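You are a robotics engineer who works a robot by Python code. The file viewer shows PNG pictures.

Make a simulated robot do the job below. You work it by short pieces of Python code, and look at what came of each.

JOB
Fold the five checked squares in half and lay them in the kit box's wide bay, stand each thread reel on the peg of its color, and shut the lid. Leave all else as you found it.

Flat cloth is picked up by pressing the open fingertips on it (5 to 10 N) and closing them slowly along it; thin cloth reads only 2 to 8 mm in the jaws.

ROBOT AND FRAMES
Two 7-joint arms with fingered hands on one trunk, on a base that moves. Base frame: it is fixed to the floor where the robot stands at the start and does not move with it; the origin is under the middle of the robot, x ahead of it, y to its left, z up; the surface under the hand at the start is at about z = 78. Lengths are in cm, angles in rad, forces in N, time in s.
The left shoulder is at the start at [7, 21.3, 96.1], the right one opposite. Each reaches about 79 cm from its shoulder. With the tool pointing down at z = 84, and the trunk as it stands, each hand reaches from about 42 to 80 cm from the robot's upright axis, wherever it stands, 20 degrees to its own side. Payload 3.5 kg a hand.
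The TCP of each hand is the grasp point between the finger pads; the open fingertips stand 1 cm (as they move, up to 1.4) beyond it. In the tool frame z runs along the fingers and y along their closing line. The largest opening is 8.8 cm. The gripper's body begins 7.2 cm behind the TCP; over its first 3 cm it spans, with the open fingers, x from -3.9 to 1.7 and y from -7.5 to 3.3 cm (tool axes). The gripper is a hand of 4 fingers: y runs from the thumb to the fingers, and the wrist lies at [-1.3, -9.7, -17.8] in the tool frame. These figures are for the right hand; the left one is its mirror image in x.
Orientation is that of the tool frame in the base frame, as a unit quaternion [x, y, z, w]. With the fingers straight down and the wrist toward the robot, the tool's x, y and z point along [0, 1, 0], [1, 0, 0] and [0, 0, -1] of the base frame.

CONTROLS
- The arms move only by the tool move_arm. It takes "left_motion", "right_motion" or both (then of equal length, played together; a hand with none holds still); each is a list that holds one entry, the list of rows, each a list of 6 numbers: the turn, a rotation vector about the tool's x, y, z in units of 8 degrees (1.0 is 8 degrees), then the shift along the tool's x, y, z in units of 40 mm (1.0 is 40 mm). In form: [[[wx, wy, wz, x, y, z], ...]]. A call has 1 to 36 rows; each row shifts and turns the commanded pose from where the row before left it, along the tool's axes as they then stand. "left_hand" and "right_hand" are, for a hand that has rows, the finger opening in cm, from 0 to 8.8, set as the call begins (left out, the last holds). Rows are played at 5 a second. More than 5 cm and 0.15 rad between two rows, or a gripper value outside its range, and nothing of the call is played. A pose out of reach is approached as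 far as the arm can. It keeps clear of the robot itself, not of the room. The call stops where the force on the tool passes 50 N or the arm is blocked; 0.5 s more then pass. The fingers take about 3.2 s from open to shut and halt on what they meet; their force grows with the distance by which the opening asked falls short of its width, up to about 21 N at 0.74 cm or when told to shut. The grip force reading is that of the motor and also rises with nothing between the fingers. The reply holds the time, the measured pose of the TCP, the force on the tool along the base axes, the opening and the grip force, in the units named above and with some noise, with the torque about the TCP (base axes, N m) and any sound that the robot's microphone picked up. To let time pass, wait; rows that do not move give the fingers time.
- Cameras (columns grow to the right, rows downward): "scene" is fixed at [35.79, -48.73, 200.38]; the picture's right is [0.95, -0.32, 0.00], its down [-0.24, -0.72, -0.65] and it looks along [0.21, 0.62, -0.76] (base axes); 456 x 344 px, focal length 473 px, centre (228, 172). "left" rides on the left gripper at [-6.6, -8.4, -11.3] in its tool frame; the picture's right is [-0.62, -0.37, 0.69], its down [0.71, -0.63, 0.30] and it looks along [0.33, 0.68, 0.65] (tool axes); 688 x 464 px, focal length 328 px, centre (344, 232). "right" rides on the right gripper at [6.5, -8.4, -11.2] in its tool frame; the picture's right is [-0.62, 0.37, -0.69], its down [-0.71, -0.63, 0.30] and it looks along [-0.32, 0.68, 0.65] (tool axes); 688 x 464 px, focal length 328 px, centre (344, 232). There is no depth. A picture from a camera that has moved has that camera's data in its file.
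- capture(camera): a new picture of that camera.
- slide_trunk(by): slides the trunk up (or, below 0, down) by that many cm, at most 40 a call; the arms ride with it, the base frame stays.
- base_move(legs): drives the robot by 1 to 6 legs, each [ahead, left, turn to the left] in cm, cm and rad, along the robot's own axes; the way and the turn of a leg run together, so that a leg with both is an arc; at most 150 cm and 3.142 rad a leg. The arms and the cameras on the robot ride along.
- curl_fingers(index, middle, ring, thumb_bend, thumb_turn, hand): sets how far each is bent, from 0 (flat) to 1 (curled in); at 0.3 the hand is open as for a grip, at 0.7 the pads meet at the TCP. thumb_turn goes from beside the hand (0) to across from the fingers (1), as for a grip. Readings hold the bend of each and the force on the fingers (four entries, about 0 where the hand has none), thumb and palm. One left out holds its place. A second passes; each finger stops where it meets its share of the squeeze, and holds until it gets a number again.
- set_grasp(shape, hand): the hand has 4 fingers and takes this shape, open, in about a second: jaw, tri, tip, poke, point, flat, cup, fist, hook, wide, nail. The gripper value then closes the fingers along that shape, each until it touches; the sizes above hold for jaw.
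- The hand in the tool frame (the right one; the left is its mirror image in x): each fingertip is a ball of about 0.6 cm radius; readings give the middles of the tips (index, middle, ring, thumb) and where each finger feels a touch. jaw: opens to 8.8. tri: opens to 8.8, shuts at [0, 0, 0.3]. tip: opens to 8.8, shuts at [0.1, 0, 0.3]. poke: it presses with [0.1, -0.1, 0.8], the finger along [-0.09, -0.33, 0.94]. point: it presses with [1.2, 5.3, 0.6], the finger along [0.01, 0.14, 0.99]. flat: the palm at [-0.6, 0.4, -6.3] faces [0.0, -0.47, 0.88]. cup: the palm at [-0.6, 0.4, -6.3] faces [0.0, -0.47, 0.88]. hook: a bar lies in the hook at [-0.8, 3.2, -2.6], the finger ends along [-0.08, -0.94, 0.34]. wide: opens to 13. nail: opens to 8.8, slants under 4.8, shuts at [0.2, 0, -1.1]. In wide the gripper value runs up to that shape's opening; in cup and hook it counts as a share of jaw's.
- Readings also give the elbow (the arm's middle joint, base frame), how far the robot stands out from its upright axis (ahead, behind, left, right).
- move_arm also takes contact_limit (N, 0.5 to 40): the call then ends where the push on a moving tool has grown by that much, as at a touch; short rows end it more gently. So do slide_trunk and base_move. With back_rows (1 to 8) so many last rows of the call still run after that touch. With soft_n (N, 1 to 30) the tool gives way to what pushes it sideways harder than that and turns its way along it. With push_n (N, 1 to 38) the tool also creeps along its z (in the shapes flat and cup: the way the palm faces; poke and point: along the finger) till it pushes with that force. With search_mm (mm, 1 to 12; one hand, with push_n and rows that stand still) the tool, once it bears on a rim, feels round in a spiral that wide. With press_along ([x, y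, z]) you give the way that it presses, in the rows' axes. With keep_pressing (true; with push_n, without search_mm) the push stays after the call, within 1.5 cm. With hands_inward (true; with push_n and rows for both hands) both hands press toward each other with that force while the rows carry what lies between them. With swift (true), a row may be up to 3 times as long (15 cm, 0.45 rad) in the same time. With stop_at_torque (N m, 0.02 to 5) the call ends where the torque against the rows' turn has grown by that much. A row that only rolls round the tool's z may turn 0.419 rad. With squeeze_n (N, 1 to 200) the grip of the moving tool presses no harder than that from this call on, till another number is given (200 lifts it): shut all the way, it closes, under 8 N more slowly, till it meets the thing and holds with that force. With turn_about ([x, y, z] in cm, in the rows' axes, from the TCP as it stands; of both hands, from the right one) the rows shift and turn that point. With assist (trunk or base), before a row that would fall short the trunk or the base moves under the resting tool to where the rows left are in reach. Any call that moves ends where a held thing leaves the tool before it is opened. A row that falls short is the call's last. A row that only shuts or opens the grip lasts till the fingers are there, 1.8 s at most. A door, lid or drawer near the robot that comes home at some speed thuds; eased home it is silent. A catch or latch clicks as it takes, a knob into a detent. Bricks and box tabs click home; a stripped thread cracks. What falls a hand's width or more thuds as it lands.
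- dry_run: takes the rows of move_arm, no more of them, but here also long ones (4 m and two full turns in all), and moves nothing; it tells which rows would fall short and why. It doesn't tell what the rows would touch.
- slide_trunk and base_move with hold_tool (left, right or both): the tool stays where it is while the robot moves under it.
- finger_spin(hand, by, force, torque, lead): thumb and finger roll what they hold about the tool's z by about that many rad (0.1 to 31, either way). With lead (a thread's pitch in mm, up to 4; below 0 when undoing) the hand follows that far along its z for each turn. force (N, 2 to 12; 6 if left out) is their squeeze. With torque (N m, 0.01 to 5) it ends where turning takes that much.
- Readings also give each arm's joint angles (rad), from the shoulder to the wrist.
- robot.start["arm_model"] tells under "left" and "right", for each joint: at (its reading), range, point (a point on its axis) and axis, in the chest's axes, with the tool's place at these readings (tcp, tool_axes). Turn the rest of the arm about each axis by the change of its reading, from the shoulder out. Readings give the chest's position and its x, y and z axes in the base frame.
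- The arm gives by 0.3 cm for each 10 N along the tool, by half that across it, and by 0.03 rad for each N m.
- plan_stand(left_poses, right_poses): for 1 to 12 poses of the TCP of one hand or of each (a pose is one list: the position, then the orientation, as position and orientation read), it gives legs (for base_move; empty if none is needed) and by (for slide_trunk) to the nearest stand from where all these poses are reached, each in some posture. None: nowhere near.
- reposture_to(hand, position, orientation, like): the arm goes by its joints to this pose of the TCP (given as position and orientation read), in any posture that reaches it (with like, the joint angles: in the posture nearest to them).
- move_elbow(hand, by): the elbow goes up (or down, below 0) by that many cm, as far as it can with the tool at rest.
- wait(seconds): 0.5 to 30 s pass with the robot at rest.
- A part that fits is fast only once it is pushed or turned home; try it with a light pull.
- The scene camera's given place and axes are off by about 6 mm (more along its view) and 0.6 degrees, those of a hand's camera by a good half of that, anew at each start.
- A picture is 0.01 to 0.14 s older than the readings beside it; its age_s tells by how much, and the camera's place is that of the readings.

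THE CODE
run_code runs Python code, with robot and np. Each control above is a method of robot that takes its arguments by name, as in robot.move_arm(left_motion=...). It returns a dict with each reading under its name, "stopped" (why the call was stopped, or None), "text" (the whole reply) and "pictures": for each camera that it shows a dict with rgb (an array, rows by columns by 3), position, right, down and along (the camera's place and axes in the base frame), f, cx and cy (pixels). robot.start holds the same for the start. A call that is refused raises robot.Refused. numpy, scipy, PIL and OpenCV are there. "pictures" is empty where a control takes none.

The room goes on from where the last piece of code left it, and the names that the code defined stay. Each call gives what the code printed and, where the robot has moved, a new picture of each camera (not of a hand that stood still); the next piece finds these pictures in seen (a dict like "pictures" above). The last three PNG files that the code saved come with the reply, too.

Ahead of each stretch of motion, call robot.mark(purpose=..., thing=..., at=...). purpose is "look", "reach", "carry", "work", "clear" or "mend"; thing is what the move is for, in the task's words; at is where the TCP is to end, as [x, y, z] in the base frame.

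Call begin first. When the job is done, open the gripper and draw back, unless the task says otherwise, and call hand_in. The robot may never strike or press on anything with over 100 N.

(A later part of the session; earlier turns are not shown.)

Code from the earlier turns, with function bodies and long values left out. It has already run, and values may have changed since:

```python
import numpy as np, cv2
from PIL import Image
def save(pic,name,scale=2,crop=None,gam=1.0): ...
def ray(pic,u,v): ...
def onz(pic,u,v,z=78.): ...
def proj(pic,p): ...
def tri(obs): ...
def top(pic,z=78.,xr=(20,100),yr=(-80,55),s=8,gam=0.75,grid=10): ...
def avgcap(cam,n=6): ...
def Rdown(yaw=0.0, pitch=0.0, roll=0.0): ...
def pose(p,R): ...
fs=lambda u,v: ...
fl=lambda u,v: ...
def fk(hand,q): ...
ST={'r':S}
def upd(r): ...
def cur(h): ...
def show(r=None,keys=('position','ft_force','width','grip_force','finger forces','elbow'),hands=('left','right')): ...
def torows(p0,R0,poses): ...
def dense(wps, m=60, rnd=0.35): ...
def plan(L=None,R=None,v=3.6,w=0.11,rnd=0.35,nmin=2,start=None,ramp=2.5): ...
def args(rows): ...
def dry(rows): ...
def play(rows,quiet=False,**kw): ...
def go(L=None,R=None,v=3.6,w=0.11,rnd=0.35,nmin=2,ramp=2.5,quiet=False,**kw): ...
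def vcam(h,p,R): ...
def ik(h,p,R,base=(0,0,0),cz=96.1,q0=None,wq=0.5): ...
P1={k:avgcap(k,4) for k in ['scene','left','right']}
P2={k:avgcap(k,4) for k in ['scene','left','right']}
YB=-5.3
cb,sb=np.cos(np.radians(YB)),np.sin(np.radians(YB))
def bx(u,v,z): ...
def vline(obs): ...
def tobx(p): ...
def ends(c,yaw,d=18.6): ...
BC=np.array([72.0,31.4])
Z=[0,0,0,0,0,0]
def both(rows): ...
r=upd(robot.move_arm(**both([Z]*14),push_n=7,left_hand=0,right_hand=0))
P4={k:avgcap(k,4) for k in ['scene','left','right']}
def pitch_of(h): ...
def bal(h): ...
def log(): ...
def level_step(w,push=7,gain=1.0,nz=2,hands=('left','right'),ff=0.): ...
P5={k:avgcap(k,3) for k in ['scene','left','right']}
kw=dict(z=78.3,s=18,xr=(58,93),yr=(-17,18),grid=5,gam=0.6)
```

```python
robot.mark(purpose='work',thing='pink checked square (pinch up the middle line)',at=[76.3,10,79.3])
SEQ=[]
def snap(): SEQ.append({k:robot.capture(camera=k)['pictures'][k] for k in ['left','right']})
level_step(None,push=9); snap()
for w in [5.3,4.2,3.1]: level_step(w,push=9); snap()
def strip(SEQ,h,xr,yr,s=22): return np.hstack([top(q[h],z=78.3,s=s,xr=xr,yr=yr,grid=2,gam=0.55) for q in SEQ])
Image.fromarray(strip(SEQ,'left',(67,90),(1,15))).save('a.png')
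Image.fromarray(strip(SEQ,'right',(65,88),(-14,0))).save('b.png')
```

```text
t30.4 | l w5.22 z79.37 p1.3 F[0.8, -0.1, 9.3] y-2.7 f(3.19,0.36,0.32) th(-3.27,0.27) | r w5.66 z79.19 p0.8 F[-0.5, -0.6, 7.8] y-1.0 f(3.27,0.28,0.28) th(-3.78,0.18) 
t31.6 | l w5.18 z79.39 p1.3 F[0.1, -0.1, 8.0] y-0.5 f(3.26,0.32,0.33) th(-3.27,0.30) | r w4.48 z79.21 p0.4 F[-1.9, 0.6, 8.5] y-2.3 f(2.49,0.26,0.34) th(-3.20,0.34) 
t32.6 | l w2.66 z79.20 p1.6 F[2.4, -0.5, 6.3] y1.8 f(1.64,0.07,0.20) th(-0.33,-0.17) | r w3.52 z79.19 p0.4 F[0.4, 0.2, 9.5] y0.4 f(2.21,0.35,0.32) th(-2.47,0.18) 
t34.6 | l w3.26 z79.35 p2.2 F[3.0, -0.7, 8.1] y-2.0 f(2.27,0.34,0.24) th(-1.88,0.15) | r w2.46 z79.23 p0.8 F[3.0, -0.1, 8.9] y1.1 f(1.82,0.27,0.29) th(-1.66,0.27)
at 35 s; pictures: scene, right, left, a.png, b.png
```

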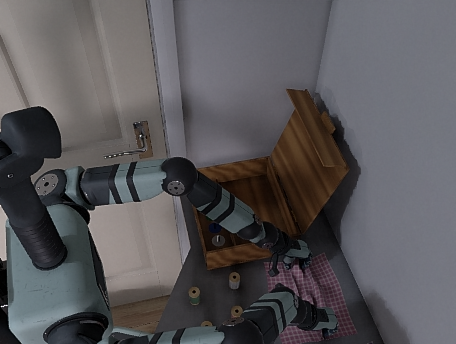

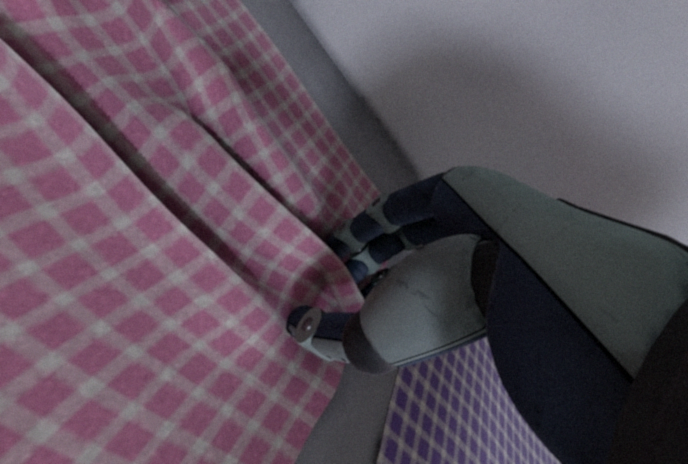

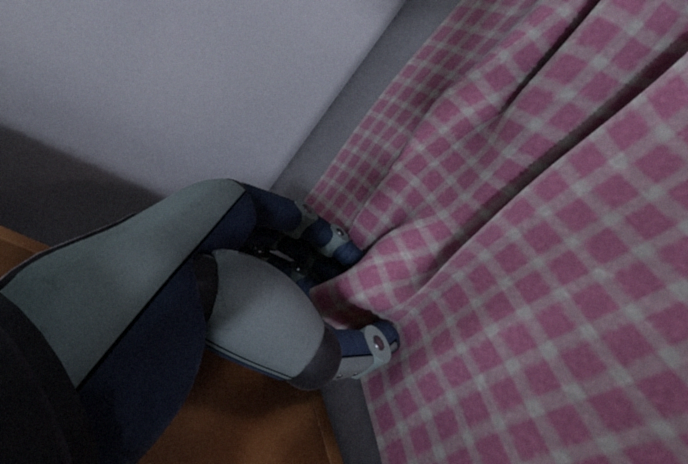

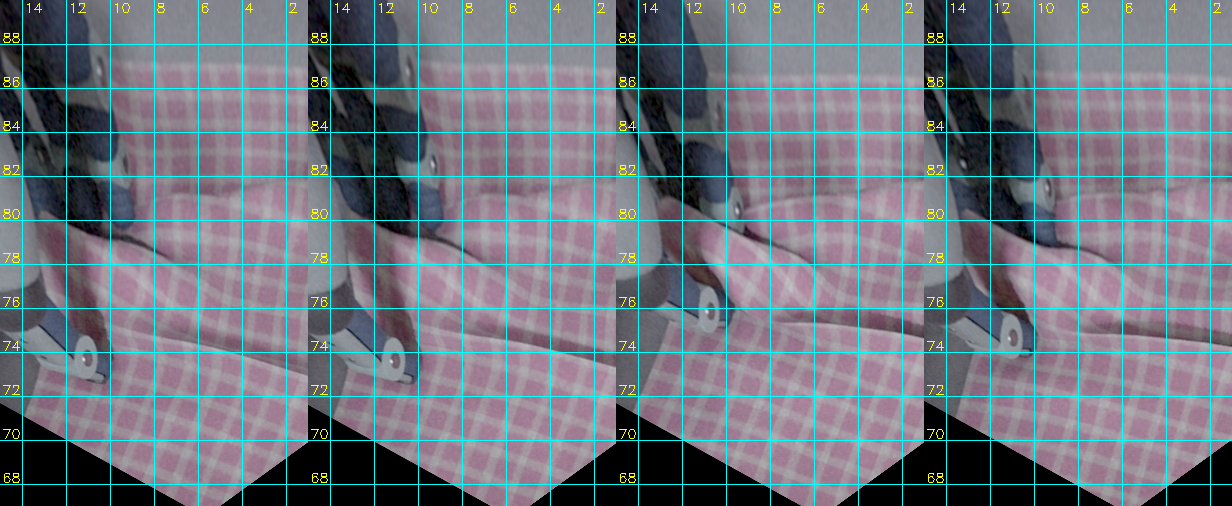

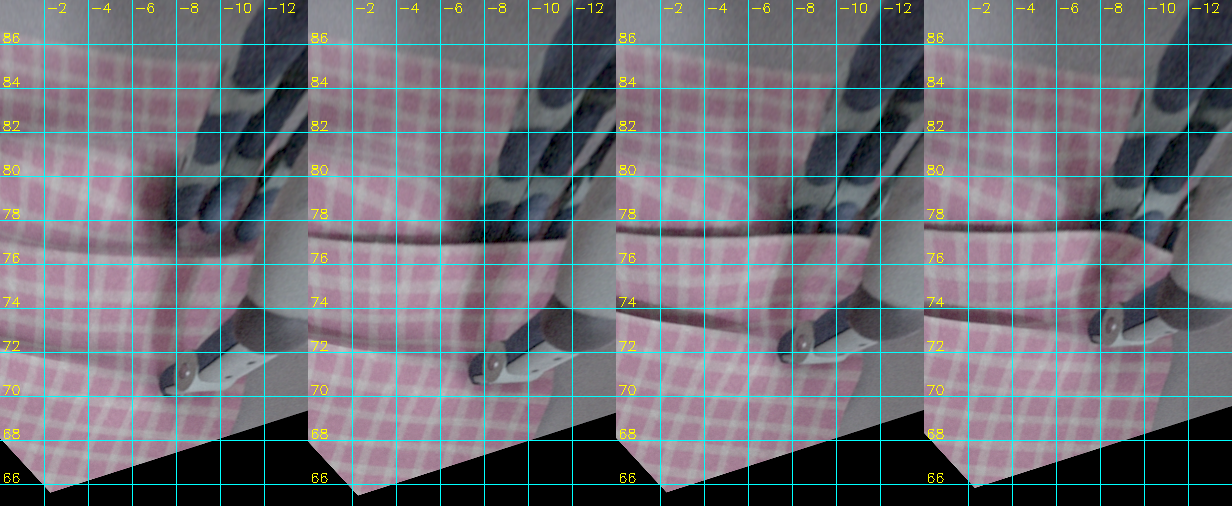

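```python
r=upd(robot.move_arm(**both([Z]*8),push_n=7,left_hand=0,right_hand=0)); log(); print(r['left_grip_force'],r['right_grip_force'])
P6={k:avgcap(k,3) for k in ['scene','left','right']}
robot.mark(purpose='work',thing='pink checked square (lift so that it folds)',at=[76,10,84])
(pl_,Rl),(pr_,Rr_)=cur('left'),cur('right')
r=go(L=[(pl_+[-0.5,0,4.5],Rl)],R=[(pr_+[-0.5,0,4.5],Rr_)],v=1.0); log()
kw=dict(z=78.3,s=18,xr=(58,93),yr=(-17,18),grid=5,gam=0.6)
Image.fromarray(np.hstack([top(P6['scene'],**kw),top(P6['left'],**kw),top(P6['right'],**kw)])).save('a.png')
save(robot.capture(camera='scene')['pictures']['scene'],'s.png',5,crop=(160,170,400,344),gam=0.7)
```

```text
t37.2 | l w0.74 z79.33 p2.3 F[-0.4, 2.4, 7.9] y0.6 f(0.83,0.32,0.27) th(-0.04,-0.17) | r w0.10 z79.21 p0.4 F[0.3, 1.9, 6.4] y1.0 f(0.43,0.32,0.36) th(-0.07,-0.08) 
20.7 21.5
t 39.6 stopped: None | base [11.95, 8.92, 0.002] chest z 110.08 out [68.0, 26.0, 28.0, 37.0]
  left {'position': [75.84, 9.96, 83.43], 'ft_force': [-0.2, -0.1, 0.1], 'width': 0.42, 'grip_force': 21.5, 'finger forces': [0.0, 0.0, 0.0, 0.1, 0.0, 0.0], 'elbow': [45.99, 22.89, 120.1]}
  right {'position': [74.01, -8.36, 83.27], 'ft_force': [-0.2, 0.0, -0.3], 'width': 0.0, 'grip_force': 21.0, 'finger forces': [0.0, 0.0, 0.0, 0.1, 0.0, 0.0], 'elbow': [46.01, -20.0, 120.29]}
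  >> ["left joints allow a turn about the tool's z of: [1.396, -0.698]", "right joints allow a turn about the tool's z of: [1.047, -1.745]"]
t39.6 | l w0.42 z83.43 p2.0 F[-0.2, -0.1, 0.1] y0.0 f(0.78,0.30,0.07) th(0.02,-0.09) | r w0.00 z83.27 p0.0 F[-0.2, 0.0, -0.3] y0.0 f(0.38,0.26,0.29) th(-0.12,-0.06)
at 40 s; pictures: scene, right, left, a.png, s.png
```

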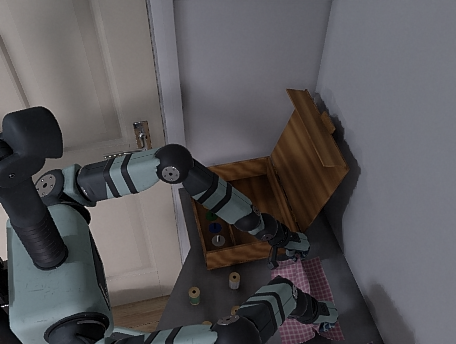

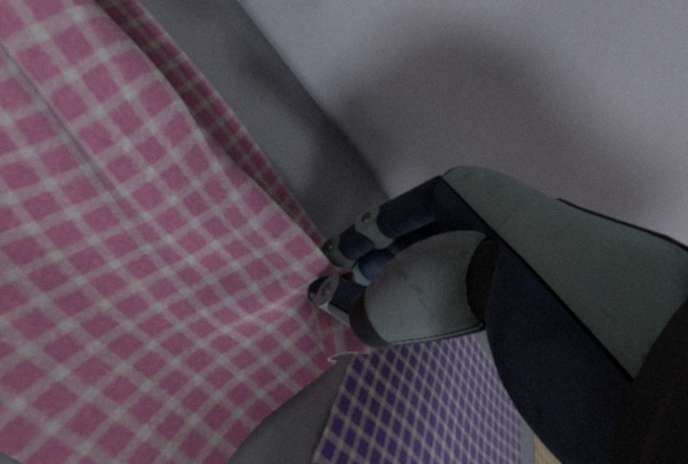

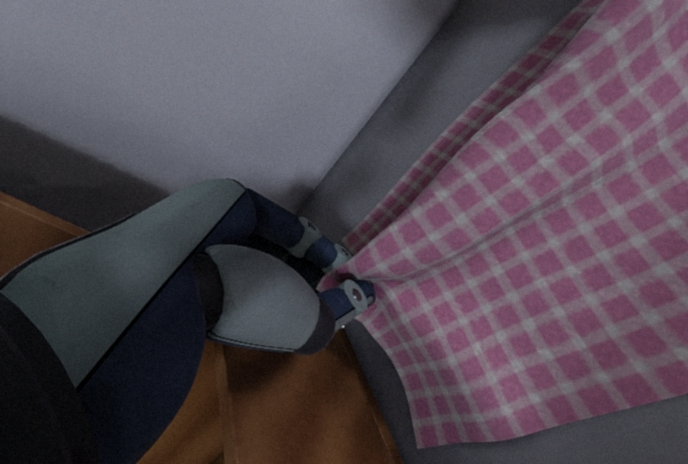

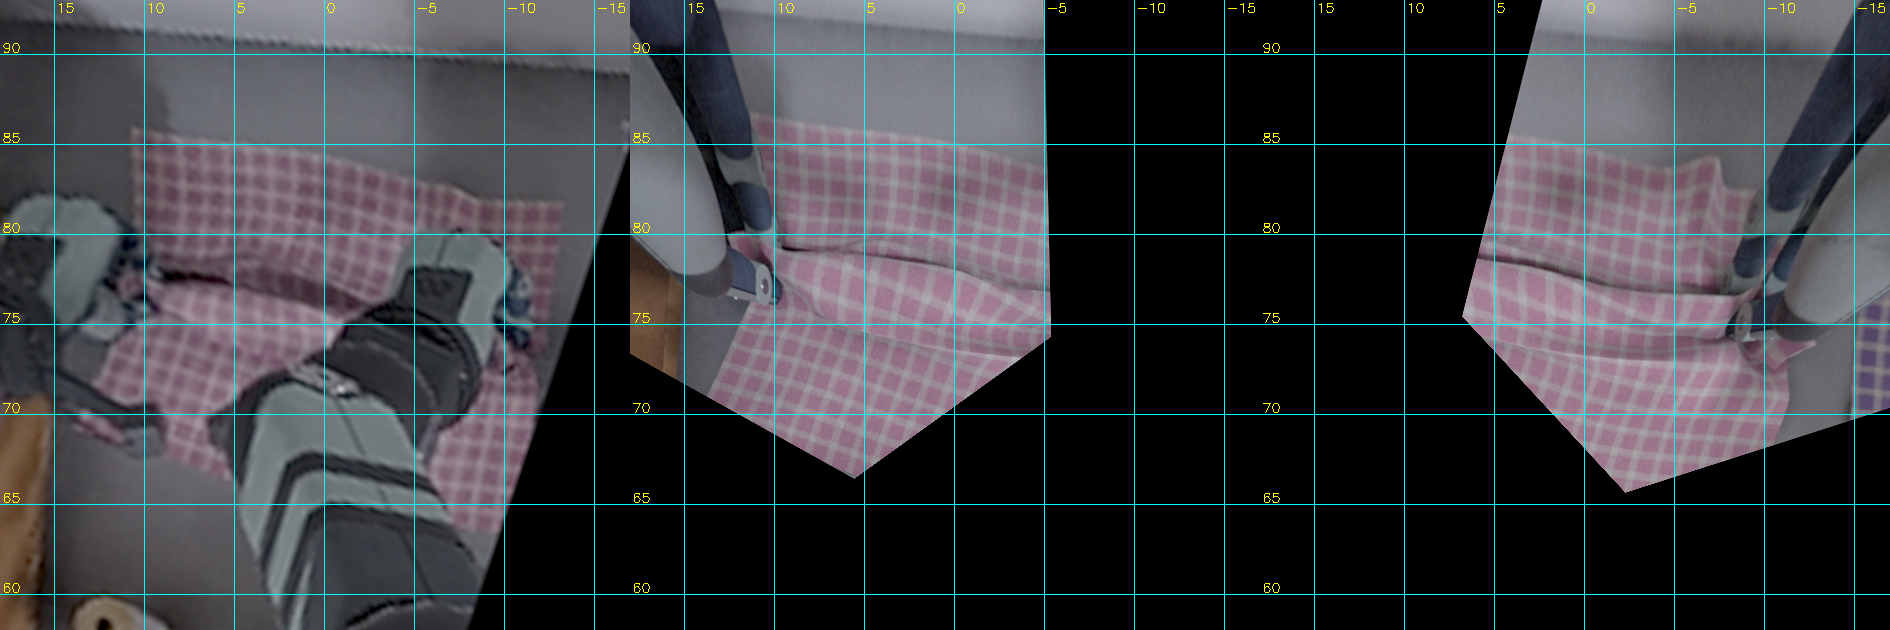

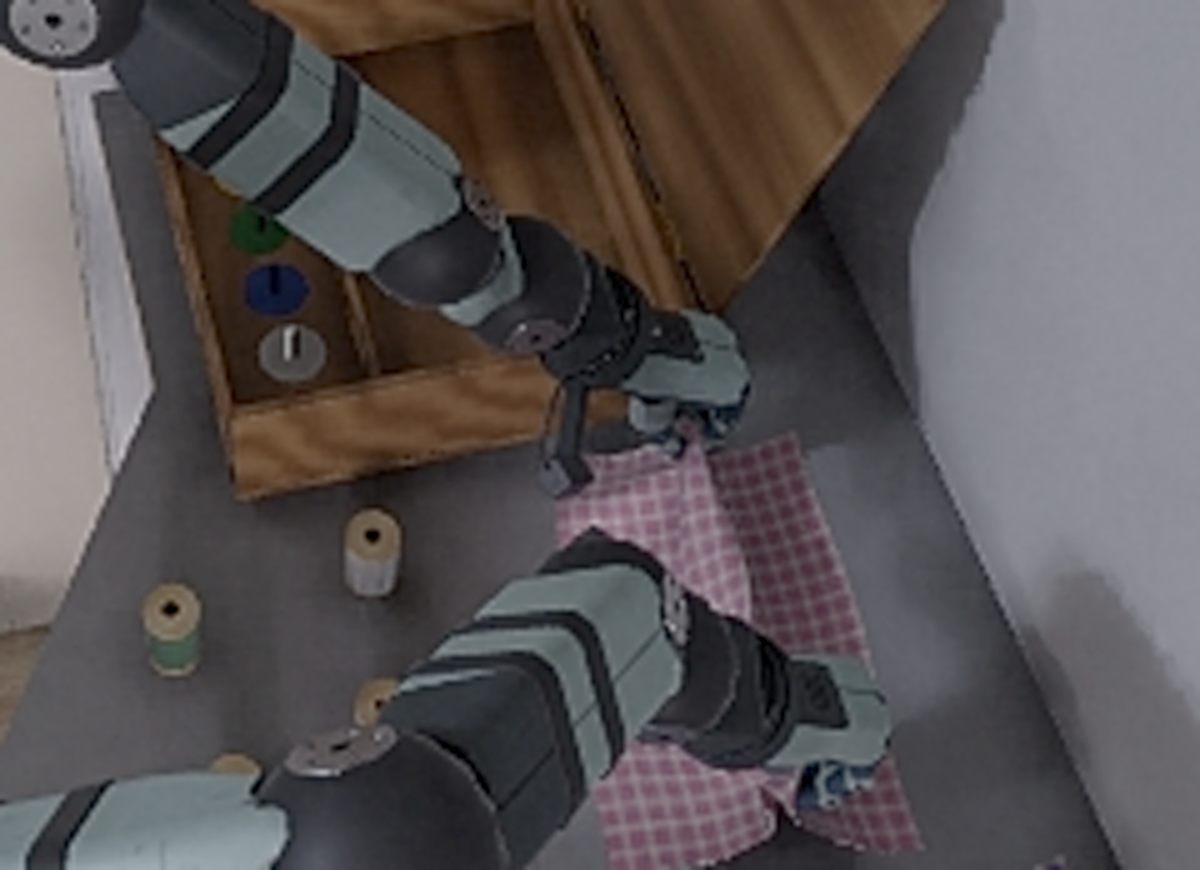

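```python
robot.mark(purpose='carry',thing='pink checked square',at=[74,10,99])
a,b=ends((73,0.8),-5.5,18.6)
r=go(L=[([75.3,10,90],Rdown(-5.7,4)),([*a,99],Rdown(2,12))],R=[([73.5,-8.4,90],Rdown(-5.7,4)),([*b,99],Rdown(2,12))],v=2.0); log()
P7={k:avgcap(k,3) for k in ['scene','left','right']}
save(P7['scene'],'s.png',5,crop=(160,150,400,344),gam=0.7)
```

```text
t 42.0 stopped: None | base [11.95, 8.92, 0.002] chest z 110.19 out [65.0, 26.0, 28.0, 41.0]
  left {'position': [73.86, 10.0, 99.01], 'ft_force': [0.1, -0.1, 0.1], 'width': 0.26, 'grip_force': 20.9, 'finger forces': [0.0, 0.0, 0.0, 0.1, 0.1, 0.0], 'elbow': [39.5, 22.89, 130.27]}
  right {'position': [72.06, -8.51, 99.02], 'ft_force': [-0.2, -0.1, 0.5], 'width': 0.0, 'grip_force': 20.3, 'finger forces': [0.1, 0.0, 0.1, 0.1, 0.1, 0.0], 'elbow': [38.79, -24.59, 128.7]}
  >> ["left joints allow a turn about the tool's z of: [2.094, -0.175]", "right joints allow a turn about the tool's z of: [1.047, -2.793]"]
t42.0 | l w0.26 z99.01 p11.9 F[0.1, -0.1, 0.1] y0.0 f(0.59,0.48,0.10) th(0.03,0.04) | r w0.00 z99.02 p12.0 F[-0.2, -0.1, 0.5] y0.0 f(0.38,0.26,0.29) th(-0.15,-0.10)
at 46 s; pictures: scene, right, left, s.png
```

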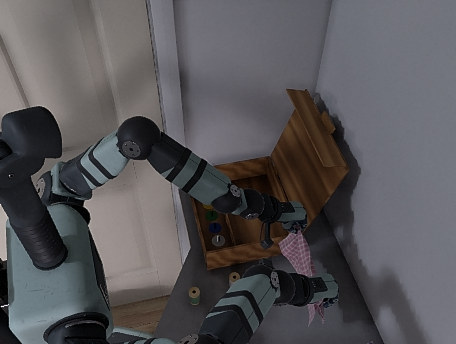

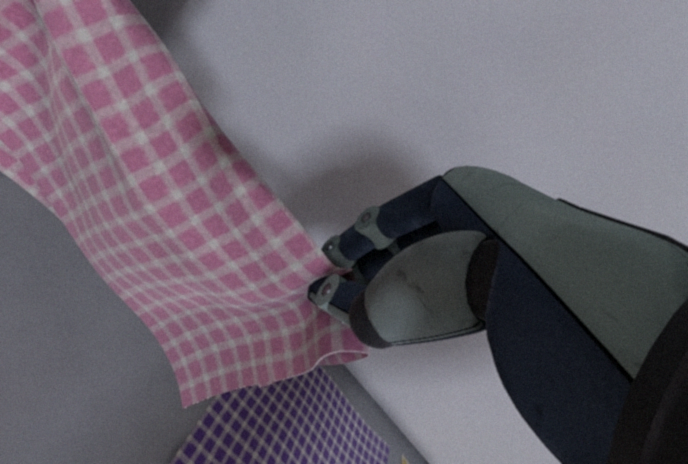

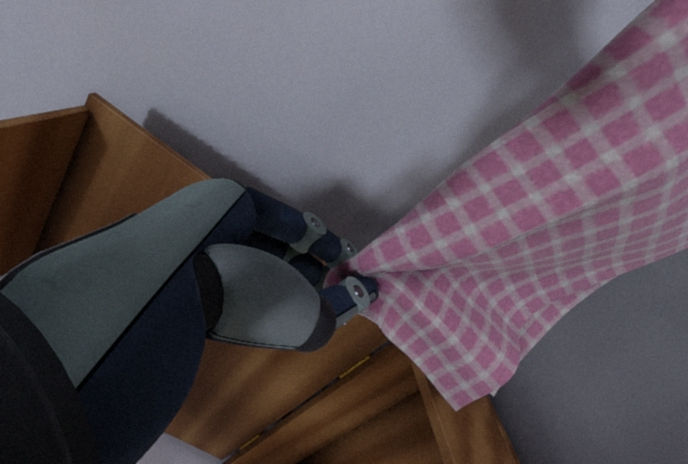

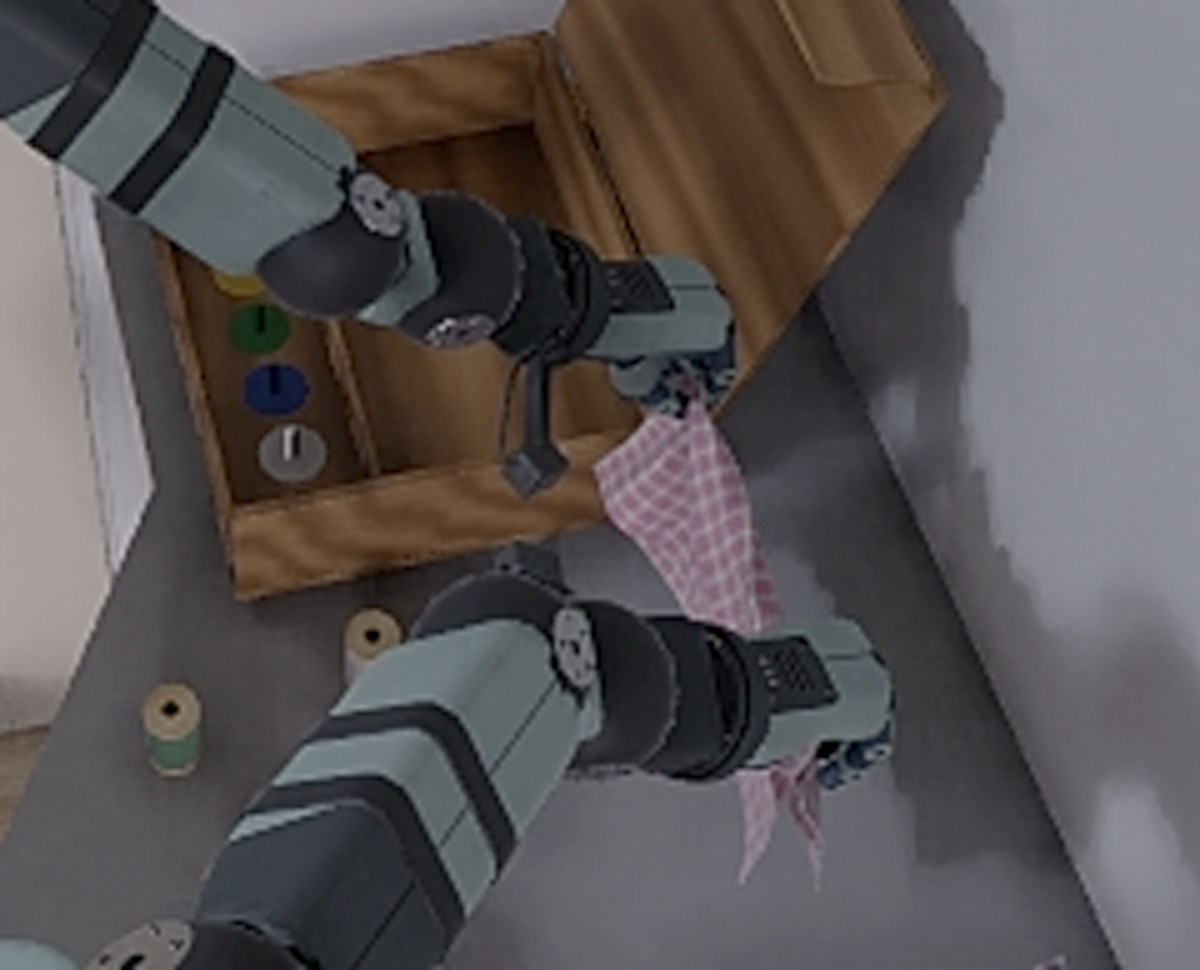

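```python
s7=P7['scene']
print('NR',tri([(s7,160+742/5,150+885/5),(P7['right'],184,407)]))
print('NL',tri([(s7,160+594/5,150+467/5),(P7['left'],456,411)]))
for z in (86,88,90,92): print(z,onz(s7,160+818/5,150+888/5,z).round(1))
RB=Rdown(YB+15,20)
def two(u,z,R=RB,v0=0.,d=18.6): return (bx(u,v0+d/2,z),R),(bx(u,v0-d/2,z),R)
W=[two(3.5,100,v0=-14),two(5,99.5),two(5.8,93)]
pl=plan(L=[w[0] for w in W],R=[w[1] for w in W],v=3.0)
d_=dry(pl)
```

```text
NR (array([ 69.86, -10.32,  85.75]), array([0., 0.]))
NL (array([70.65, 11.9 , 90.92]), array([0.21, 0.21]))
86 [ 73.3 -11.7  86. ]
88 [ 72.6 -12.4  88. ]
90 [ 72. -13.  90.]
92 [ 71.3 -13.7  92. ]
dry 14 every row is in reach
left fingertips at the last pose, as now bent (base frame): [[79.8, 39.8, 92.9], [78.6, 41.1, 93.0], [78.5, 42.5, 93.0], [78.7, 39.8, 93.0]]
right fingertips at the last pose, as now bent (base frame): [[77.3, 22.3, 92.8], [77.4, 20.8, 92.7], [77.2, 19.3, 92.8], [76.8, 21.6, 92.9]]
at 50 s; pictures: scene
```

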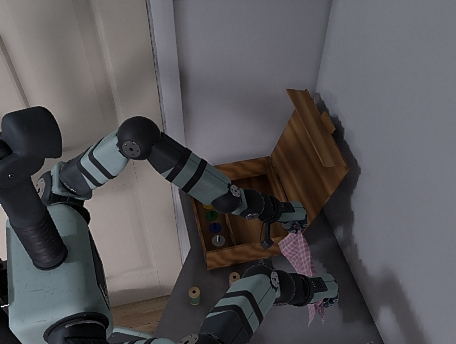

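```python
def Lb(u,z,v=9.3,R=None): return (bx(u,v,z),RB if R is None else R)
def Rb(u,z,v=-9.3,R=None): return (bx(u,v,z),RB if R is None else R)
pl=plan(L=[Lb(3.8,102,-14),Lb(5,101.5),Lb(5.5,95),Lb(6.8,90.5)],R=[Rb(3.8,102.5,-32.6),Rb(5,102.5),Rb(5.5,97.5),Rb(7.2,93.5)],v=3.0)
d_=dry(pl)
if 'every row' in d_['text']:
    robot.mark(purpose='carry',thing='pink checked square',at=list(bx(6.8,9.3,90.5)))
    r=play(pl); log()
    save(robot.capture(camera='scene')['pictures']['scene'],'s.png',6,crop=(150,110,350,280),gam=0.7)
```

```text
dry 16 every row is in reach
left fingertips at the last pose, as now bent (base frame): [[80.8, 39.8, 90.4], [79.6, 41.0, 90.5], [79.5, 42.4, 90.5], [79.7, 39.7, 90.4]]
right fingertips at the last pose, as now bent (base frame): [[78.8, 22.1, 93.3], [78.8, 20.7, 93.2], [78.6, 19.2, 93.2], [78.2, 21.4, 93.3]]
t 59.2 stopped: None | base [11.95, 8.92, 0.002] chest z 110.15 out [70.0, 26.0, 37.0, 28.0]
  left {'position': [79.71, 40.03, 90.45], 'ft_force': [0.0, -0.4, 0.5], 'width': 0.0, 'grip_force': 21.3, 'finger forces': [0.0, 0.0, 0.1, 0.0, 0.0, 0.1], 'elbow': [43.1, 40.09, 124.7]}
  right {'position': [78.35, 21.39, 93.42], 'ft_force': [-0.2, 0.7, 1.1], 'width': 0.0, 'grip_force': 21.3, 'finger forces': [0.0, 0.0, 0.1, 0.0, 0.0, 0.0], 'elbow': [45.2, -0.79, 118.7]}
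  >> ["left joints allow a turn about the tool's z of: [1.745, -1.047]", "right joints allow a turn about the tool's z of: [0.175, -1.396]"]
t59.2 | l w0.00 z90.45 p20.4 F[0.0, -0.4, 0.5] y0.0 f(0.53,0.55,0.10) th(0.14,0.02) | r w0.00 z93.42 p20.0 F[-0.2, 0.7, 1.1] y0.0 f(0.38,0.26,0.29) th(-0.15,-0.10)
at 59 s; pictures: scene, right, left, s.png
```

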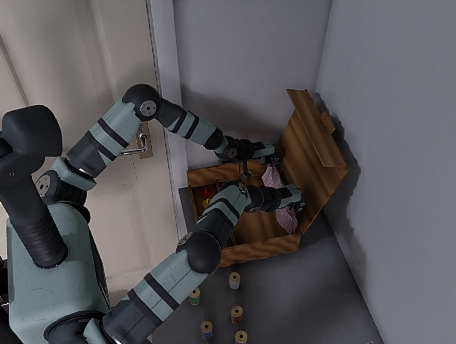

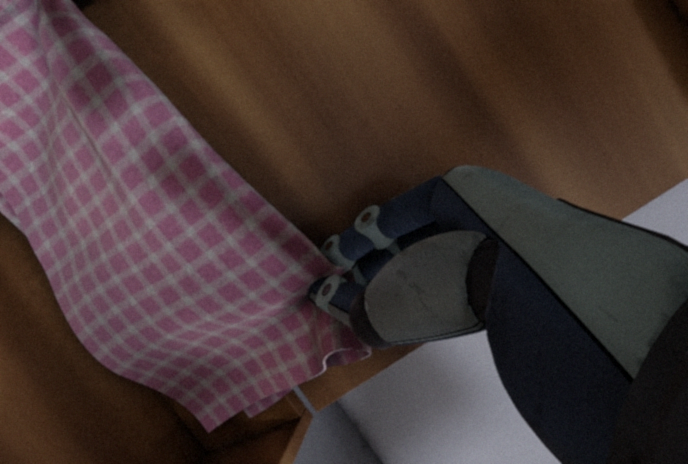

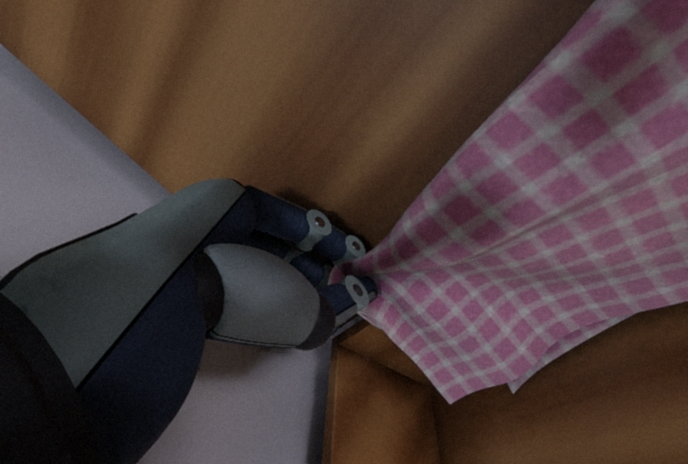

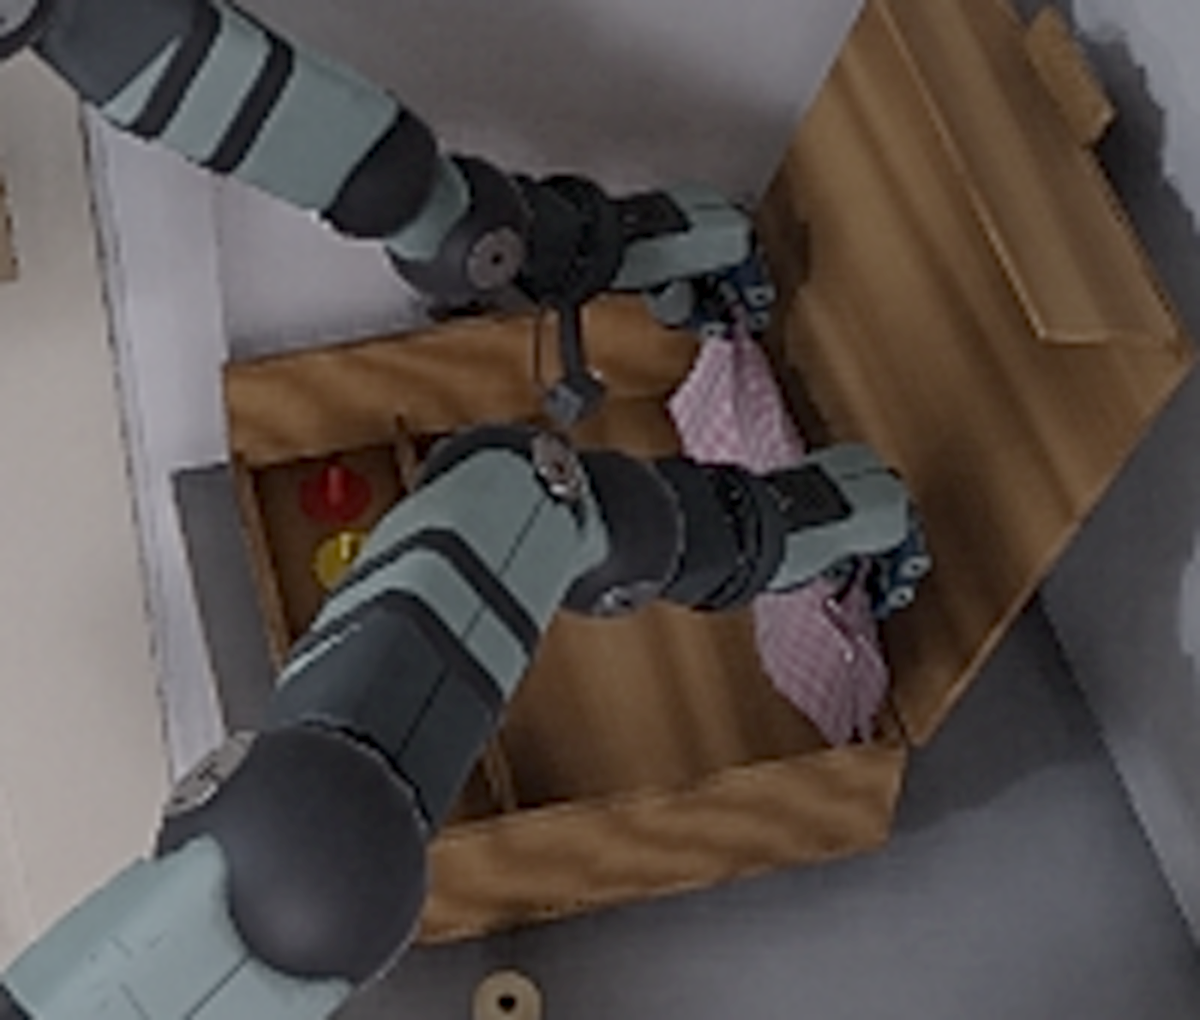

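```python
robot.mark(purpose='carry',thing='pink checked square',at=list(bx(-4.5,9.3,81.6)))
pl=plan(L=[Lb(6.3,88.2),Lb(-0.5,84),Lb(-4.3,81.6)],R=[Rb(6.6,91.6),Rb(-0.5,85.5),Rb(-4.8,81.6)],v=1.2)
d_=dry(pl)
if 'every row' in d_['text']:
    r=play(pl,contact_limit=6); log()
    save(robot.capture(camera='scene')['pictures']['scene'],'s.png',6,crop=(150,130,350,280),gam=0.7)
```

```text
dry 17 every row is in reach
left fingertips at the last pose, as now bent (base frame): [[69.7, 40.4, 81.6], [68.6, 42.0, 81.6], [68.3, 43.4, 81.7], [68.7, 40.8, 81.7]]
right fingertips at the last pose, as now bent (base frame): [[66.8, 23.4, 81.4], [66.8, 22.0, 81.3], [66.7, 20.4, 81.4], [66.2, 22.7, 81.5]]
t 67.0 stopped: None | base [11.95, 8.92, 0.002] chest z 110.08 out [59.0, 26.0, 41.0, 28.0]
  left {'position': [68.53, 41.05, 81.6], 'ft_force': [0.5, -0.2, 0.5], 'width': 0.0, 'grip_force': 20.9, 'finger forces': [0.1, 0.0, 0.0, 0.1, 0.1, 0.0], 'elbow': [42.7, 43.2, 122.7]}
  right {'position': [66.33, 22.69, 81.52], 'ft_force': [-0.2, 0.5, 1.7], 'width': 0.0, 'grip_force': 21.1, 'finger forces': [0.1, 0.0, 0.1, 0.0, 0.0, 0.0], 'elbow': [47.0, -2.11, 111.61]}
  >> ["left joints allow a turn about the tool's z of: [3.491, -3.84]", "right joints allow a turn about the tool's z of: [0.524, -2.269]"]
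t67.0 | l w0.00 z81.60 p19.8 F[0.5, -0.2, 0.5] y0.0 f(0.53,0.55,0.10) th(0.14,0.02) | r w0.00 z81.52 p20.2 F[-0.2, 0.5, 1.7] y-8.4 f(0.38,0.26,0.29) th(-0.15,-0.10)
at 67 s; pictures: scene, right, left, s.png
```

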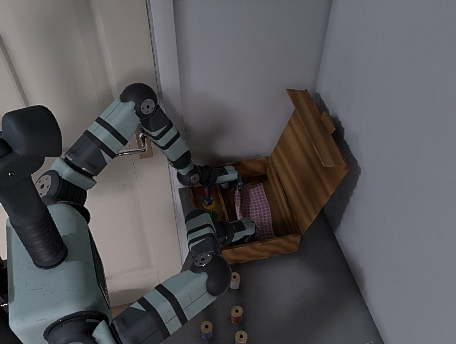

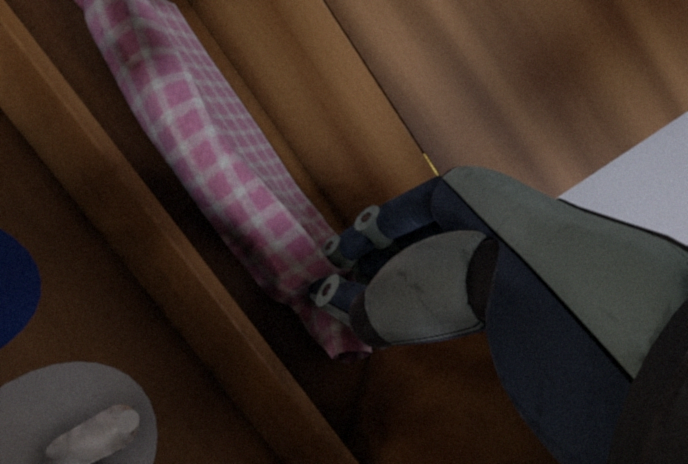

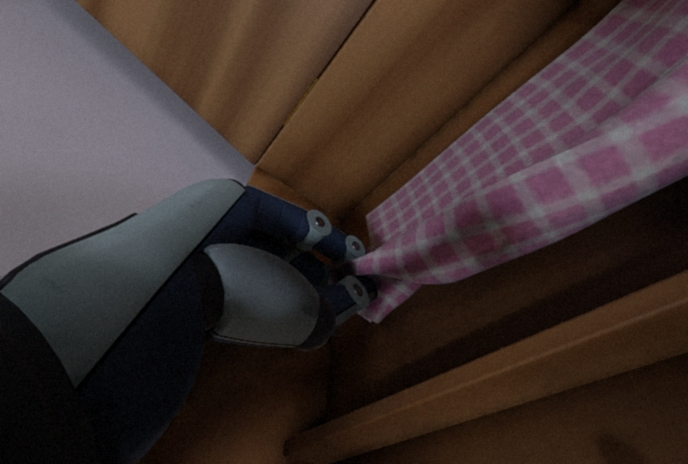

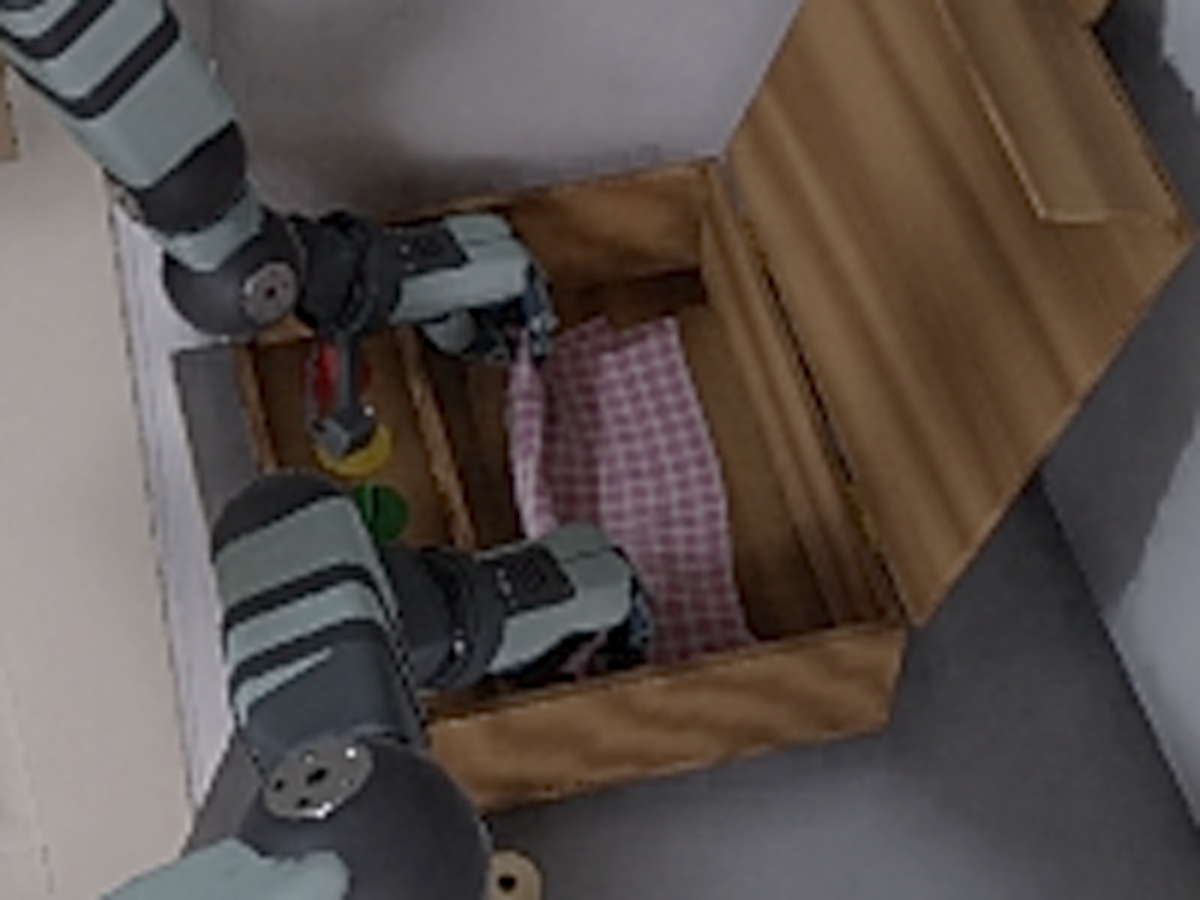

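```python
def links(h,r=None):
    r=r or ST['r']; t,Rr,pts,_=fk(h,r[h+'_joint angles']); A=np.array(r['chest axes']).T; o=np.array(r['chest position'])
    return pts@A.T+o,A@t+o
def clear():
    pts,t=links('left'); print('left q',ST['r']['left_joint angles'],'| elbow,j5,j6 (u,v,z):',[(*map(float,tobx(pts[i])),round(float(pts[i][2]),1)) for i in (3,4,5)])
clear(); print('right q',ST['r']['right_joint angles'])
def topbx(pic,z=79.2,s=24,ur=(-21,12),vr=(-17,17),gam=0.6,grid=True):
    us=np.arange(ur[1],ur[0],-1/s); vs=np.arange(vr[1],vr[0],-1/s); U,V=np.meshgrid(us,vs,indexing='ij')
    pts=np.stack([BC[0]+cb*U-sb*V,BC[1]+sb*U+cb*V,np.full_like(U,z)],-1)
    uv=proj(pic,pts).astype(np.float32)-0.5
    im=cv2.remap(np.asarray(pic['rgb']),uv[...,0],uv[...,1],cv2.INTER_CUBIC); im[(pts-pic['position'])@pic['along']<=0]=0
    im=np.ascontiguousarray((255*(im/255.)**gam).astype(np.uint8))
    if grid:
        for u in range(-20,15,5):
            r=int((ur[1]-u)*s); cv2.line(im,(0,r),(im.shape[1],r),(0,255,255),1); cv2.putText(im,str(u),(2,r-2),0,0.45,(255,255,0),1)
        for v in range(-15,20,5):
            c=int((vr[1]-v)*s); cv2.line(im,(c,0),(c,im.shape[0]),(0,255,255),1); cv2.putText(im,str(v),(c+2,12),0,0.45,(255,255,0),1)
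    return im
Image.fromarray(np.hstack([topbx(avgcap('scene',3),s=20),topbx(P2['scene'],s=20)])).save('a.png')
```

```text
left q [2.169, 0.449, -0.003, 1.936, -0.056, 0.777, -0.363] | elbow,j5,j6 (u,v,z): [(-30.1, 9.2, 122.6), (-21.6, 7.8, 102.0), (-19.5, 6.5, 95.2)]
right q [1.67, -0.26, 1.096, 1.379, 1.004, 0.812, -0.101]
at 67 s; pictures: a.png
```

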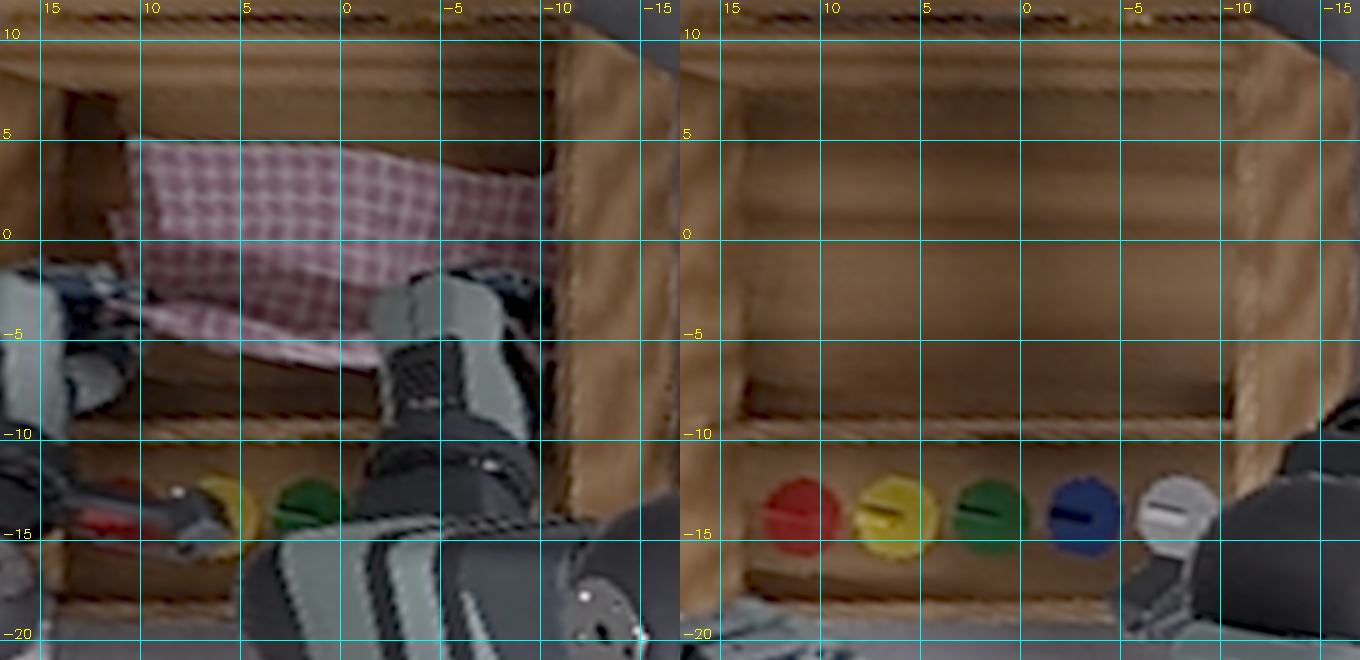

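```python
r=go(L=[Lb(-5.5,81.9)],R=[Rb(-5.0,81.8)],v=0.6,quiet=True,contact_limit=5); log()
robot.mark(purpose='clear',thing='pink checked square',at=list(bx(-5,9.3,96)))
pl=plan(L=[Lb(-5.7,82.3)],R=[Rb(-5.3,82.3)],v=0.15,ramp=0)
r=play(pl,left_hand=2.4,right_hand=2.4,quiet=True); log()
pl=plan(L=[Lb(-7,85),Lb(-6,90,8),Lb(-2,97,4)],R=[Rb(-7,85),Rb(-6,90,-11),Rb(-2,97,-16)],v=2.0)
d_=dry(pl)
if 'every row' in d_['text']:
    r=play(pl); clear()
    P8={k:avgcap(k,3) for k in ['scene','left','right']}
    Image.fromarray(np.hstack([topbx(P8[k],s=16) for k in ['scene','left','right']])).save('a.png')
```

```text
t68.1 | l w0.00 z81.91 p20.2 F[0.4, -0.1, 0.4] y0.0 f(0.53,0.55,0.10) th(0.14,0.02) | r w0.00 z81.82 p19.9 F[-0.2, 0.1, 1.2] y0.0 f(0.38,0.26,0.29) th(-0.15,-0.10) 
t69.4 | l w2.53 z82.33 p19.8 F[0.3, -0.1, 0.4] y0.0 f(1.88,0.34,0.27) th(-1.90,0.22) | r w2.69 z82.29 p20.0 F[-0.1, 0.3, 1.4] y0.0 f(1.85,0.33,0.33) th(-1.88,0.18) 
dry 11 every row is in reach
left fingertips at the last pose, as now bent (base frame): [[72.2, 35.3, 97.3], [72.0, 36.7, 97.3], [71.7, 38.1, 97.6], [68.7, 35.2, 96.2]]
right fingertips at the last pose, as now bent (base frame): [[70.2, 16.5, 97.3], [70.5, 15.1, 97.3], [70.6, 13.7, 97.5], [66.9, 15.4, 96.1]]
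t 72.0 stopped: None | base [11.95, 8.92, 0.002] chest z 110.09 out [62.0, 26.0, 35.0, 27.0]
  left {'position': [70.39, 35.57, 97.03], 'ft_force': [0.2, -0.2, 0.3], 'width': 2.5, 'grip_force': 0.1, 'finger forces': [0.1, 0.0, 0.0, 0.0, 0.1, 0.0], 'elbow': [36.39, 37.61, 133.1]}
  right {'position': [68.58, 15.7, 97.02], 'ft_force': [-0.1, 0.4, 1.4], 'width': 2.69, 'grip_force': 0.1, 'finger forces': [0.0, 0.1, 0.1, 0.1, 0.1, 0.0], 'elbow': [46.69, -10.9, 121.1]}
  >> ["left joints allow a turn about the tool's z of: [3.84, -3.84]", "right joints allow a turn about the tool's z of: [0.698, -2.618]"]
left q [2.599, 0.258, 0.112, 2.028, 0.29, 0.44, -0.04] | elbow,j5,j6 (u,v,z): [(-35.9, 2.9, 133.1), (-20.9, 0.2, 116.8), (-17.2, 1.1, 110.7)]
at 72 s; pictures: scene, right, left, a.png
```

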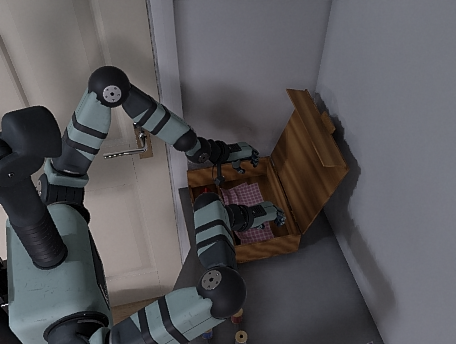

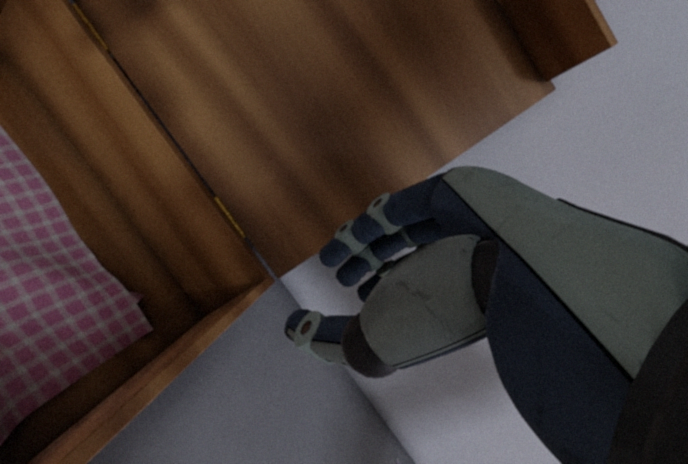

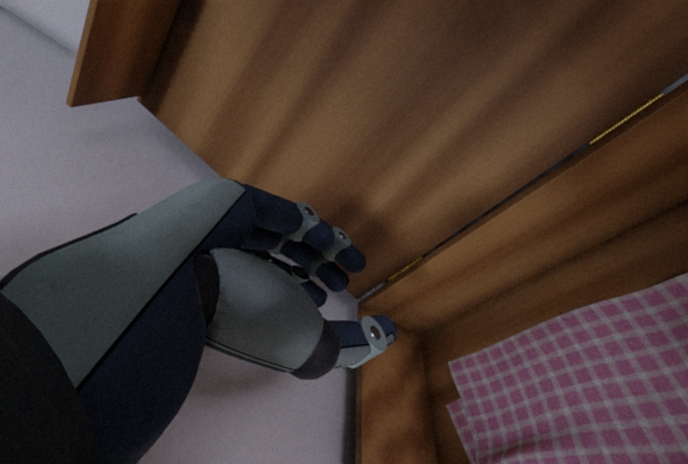

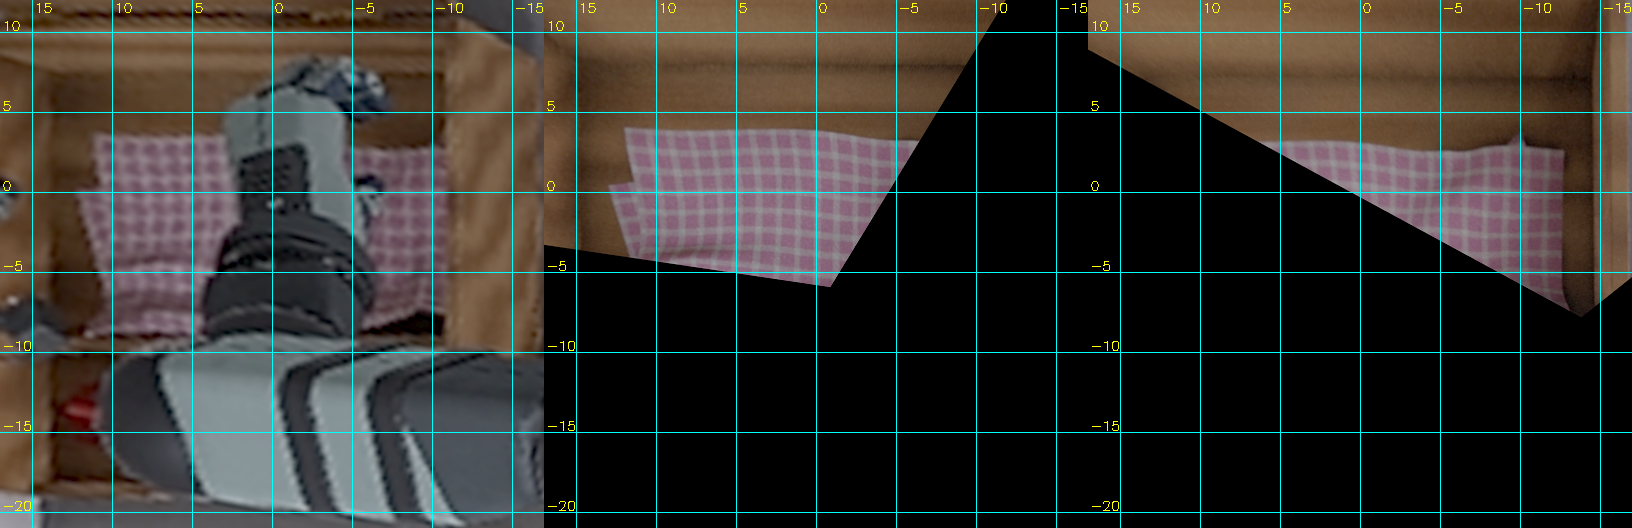

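```python
P8={k:avgcap(k,6) for k in ['scene','left','right']}
save(P8['scene'],'s.png',9,crop=(195,165,305,265),gam=0.6)
save(P8['left'],'l.png',4,crop=(400,250,688,464),gam=0.55)
save(P8['right'],'r.png',4,crop=(0,200,280,464),gam=0.55)
```

```text
at 72 s; pictures: s.png, l.png, r.png
```

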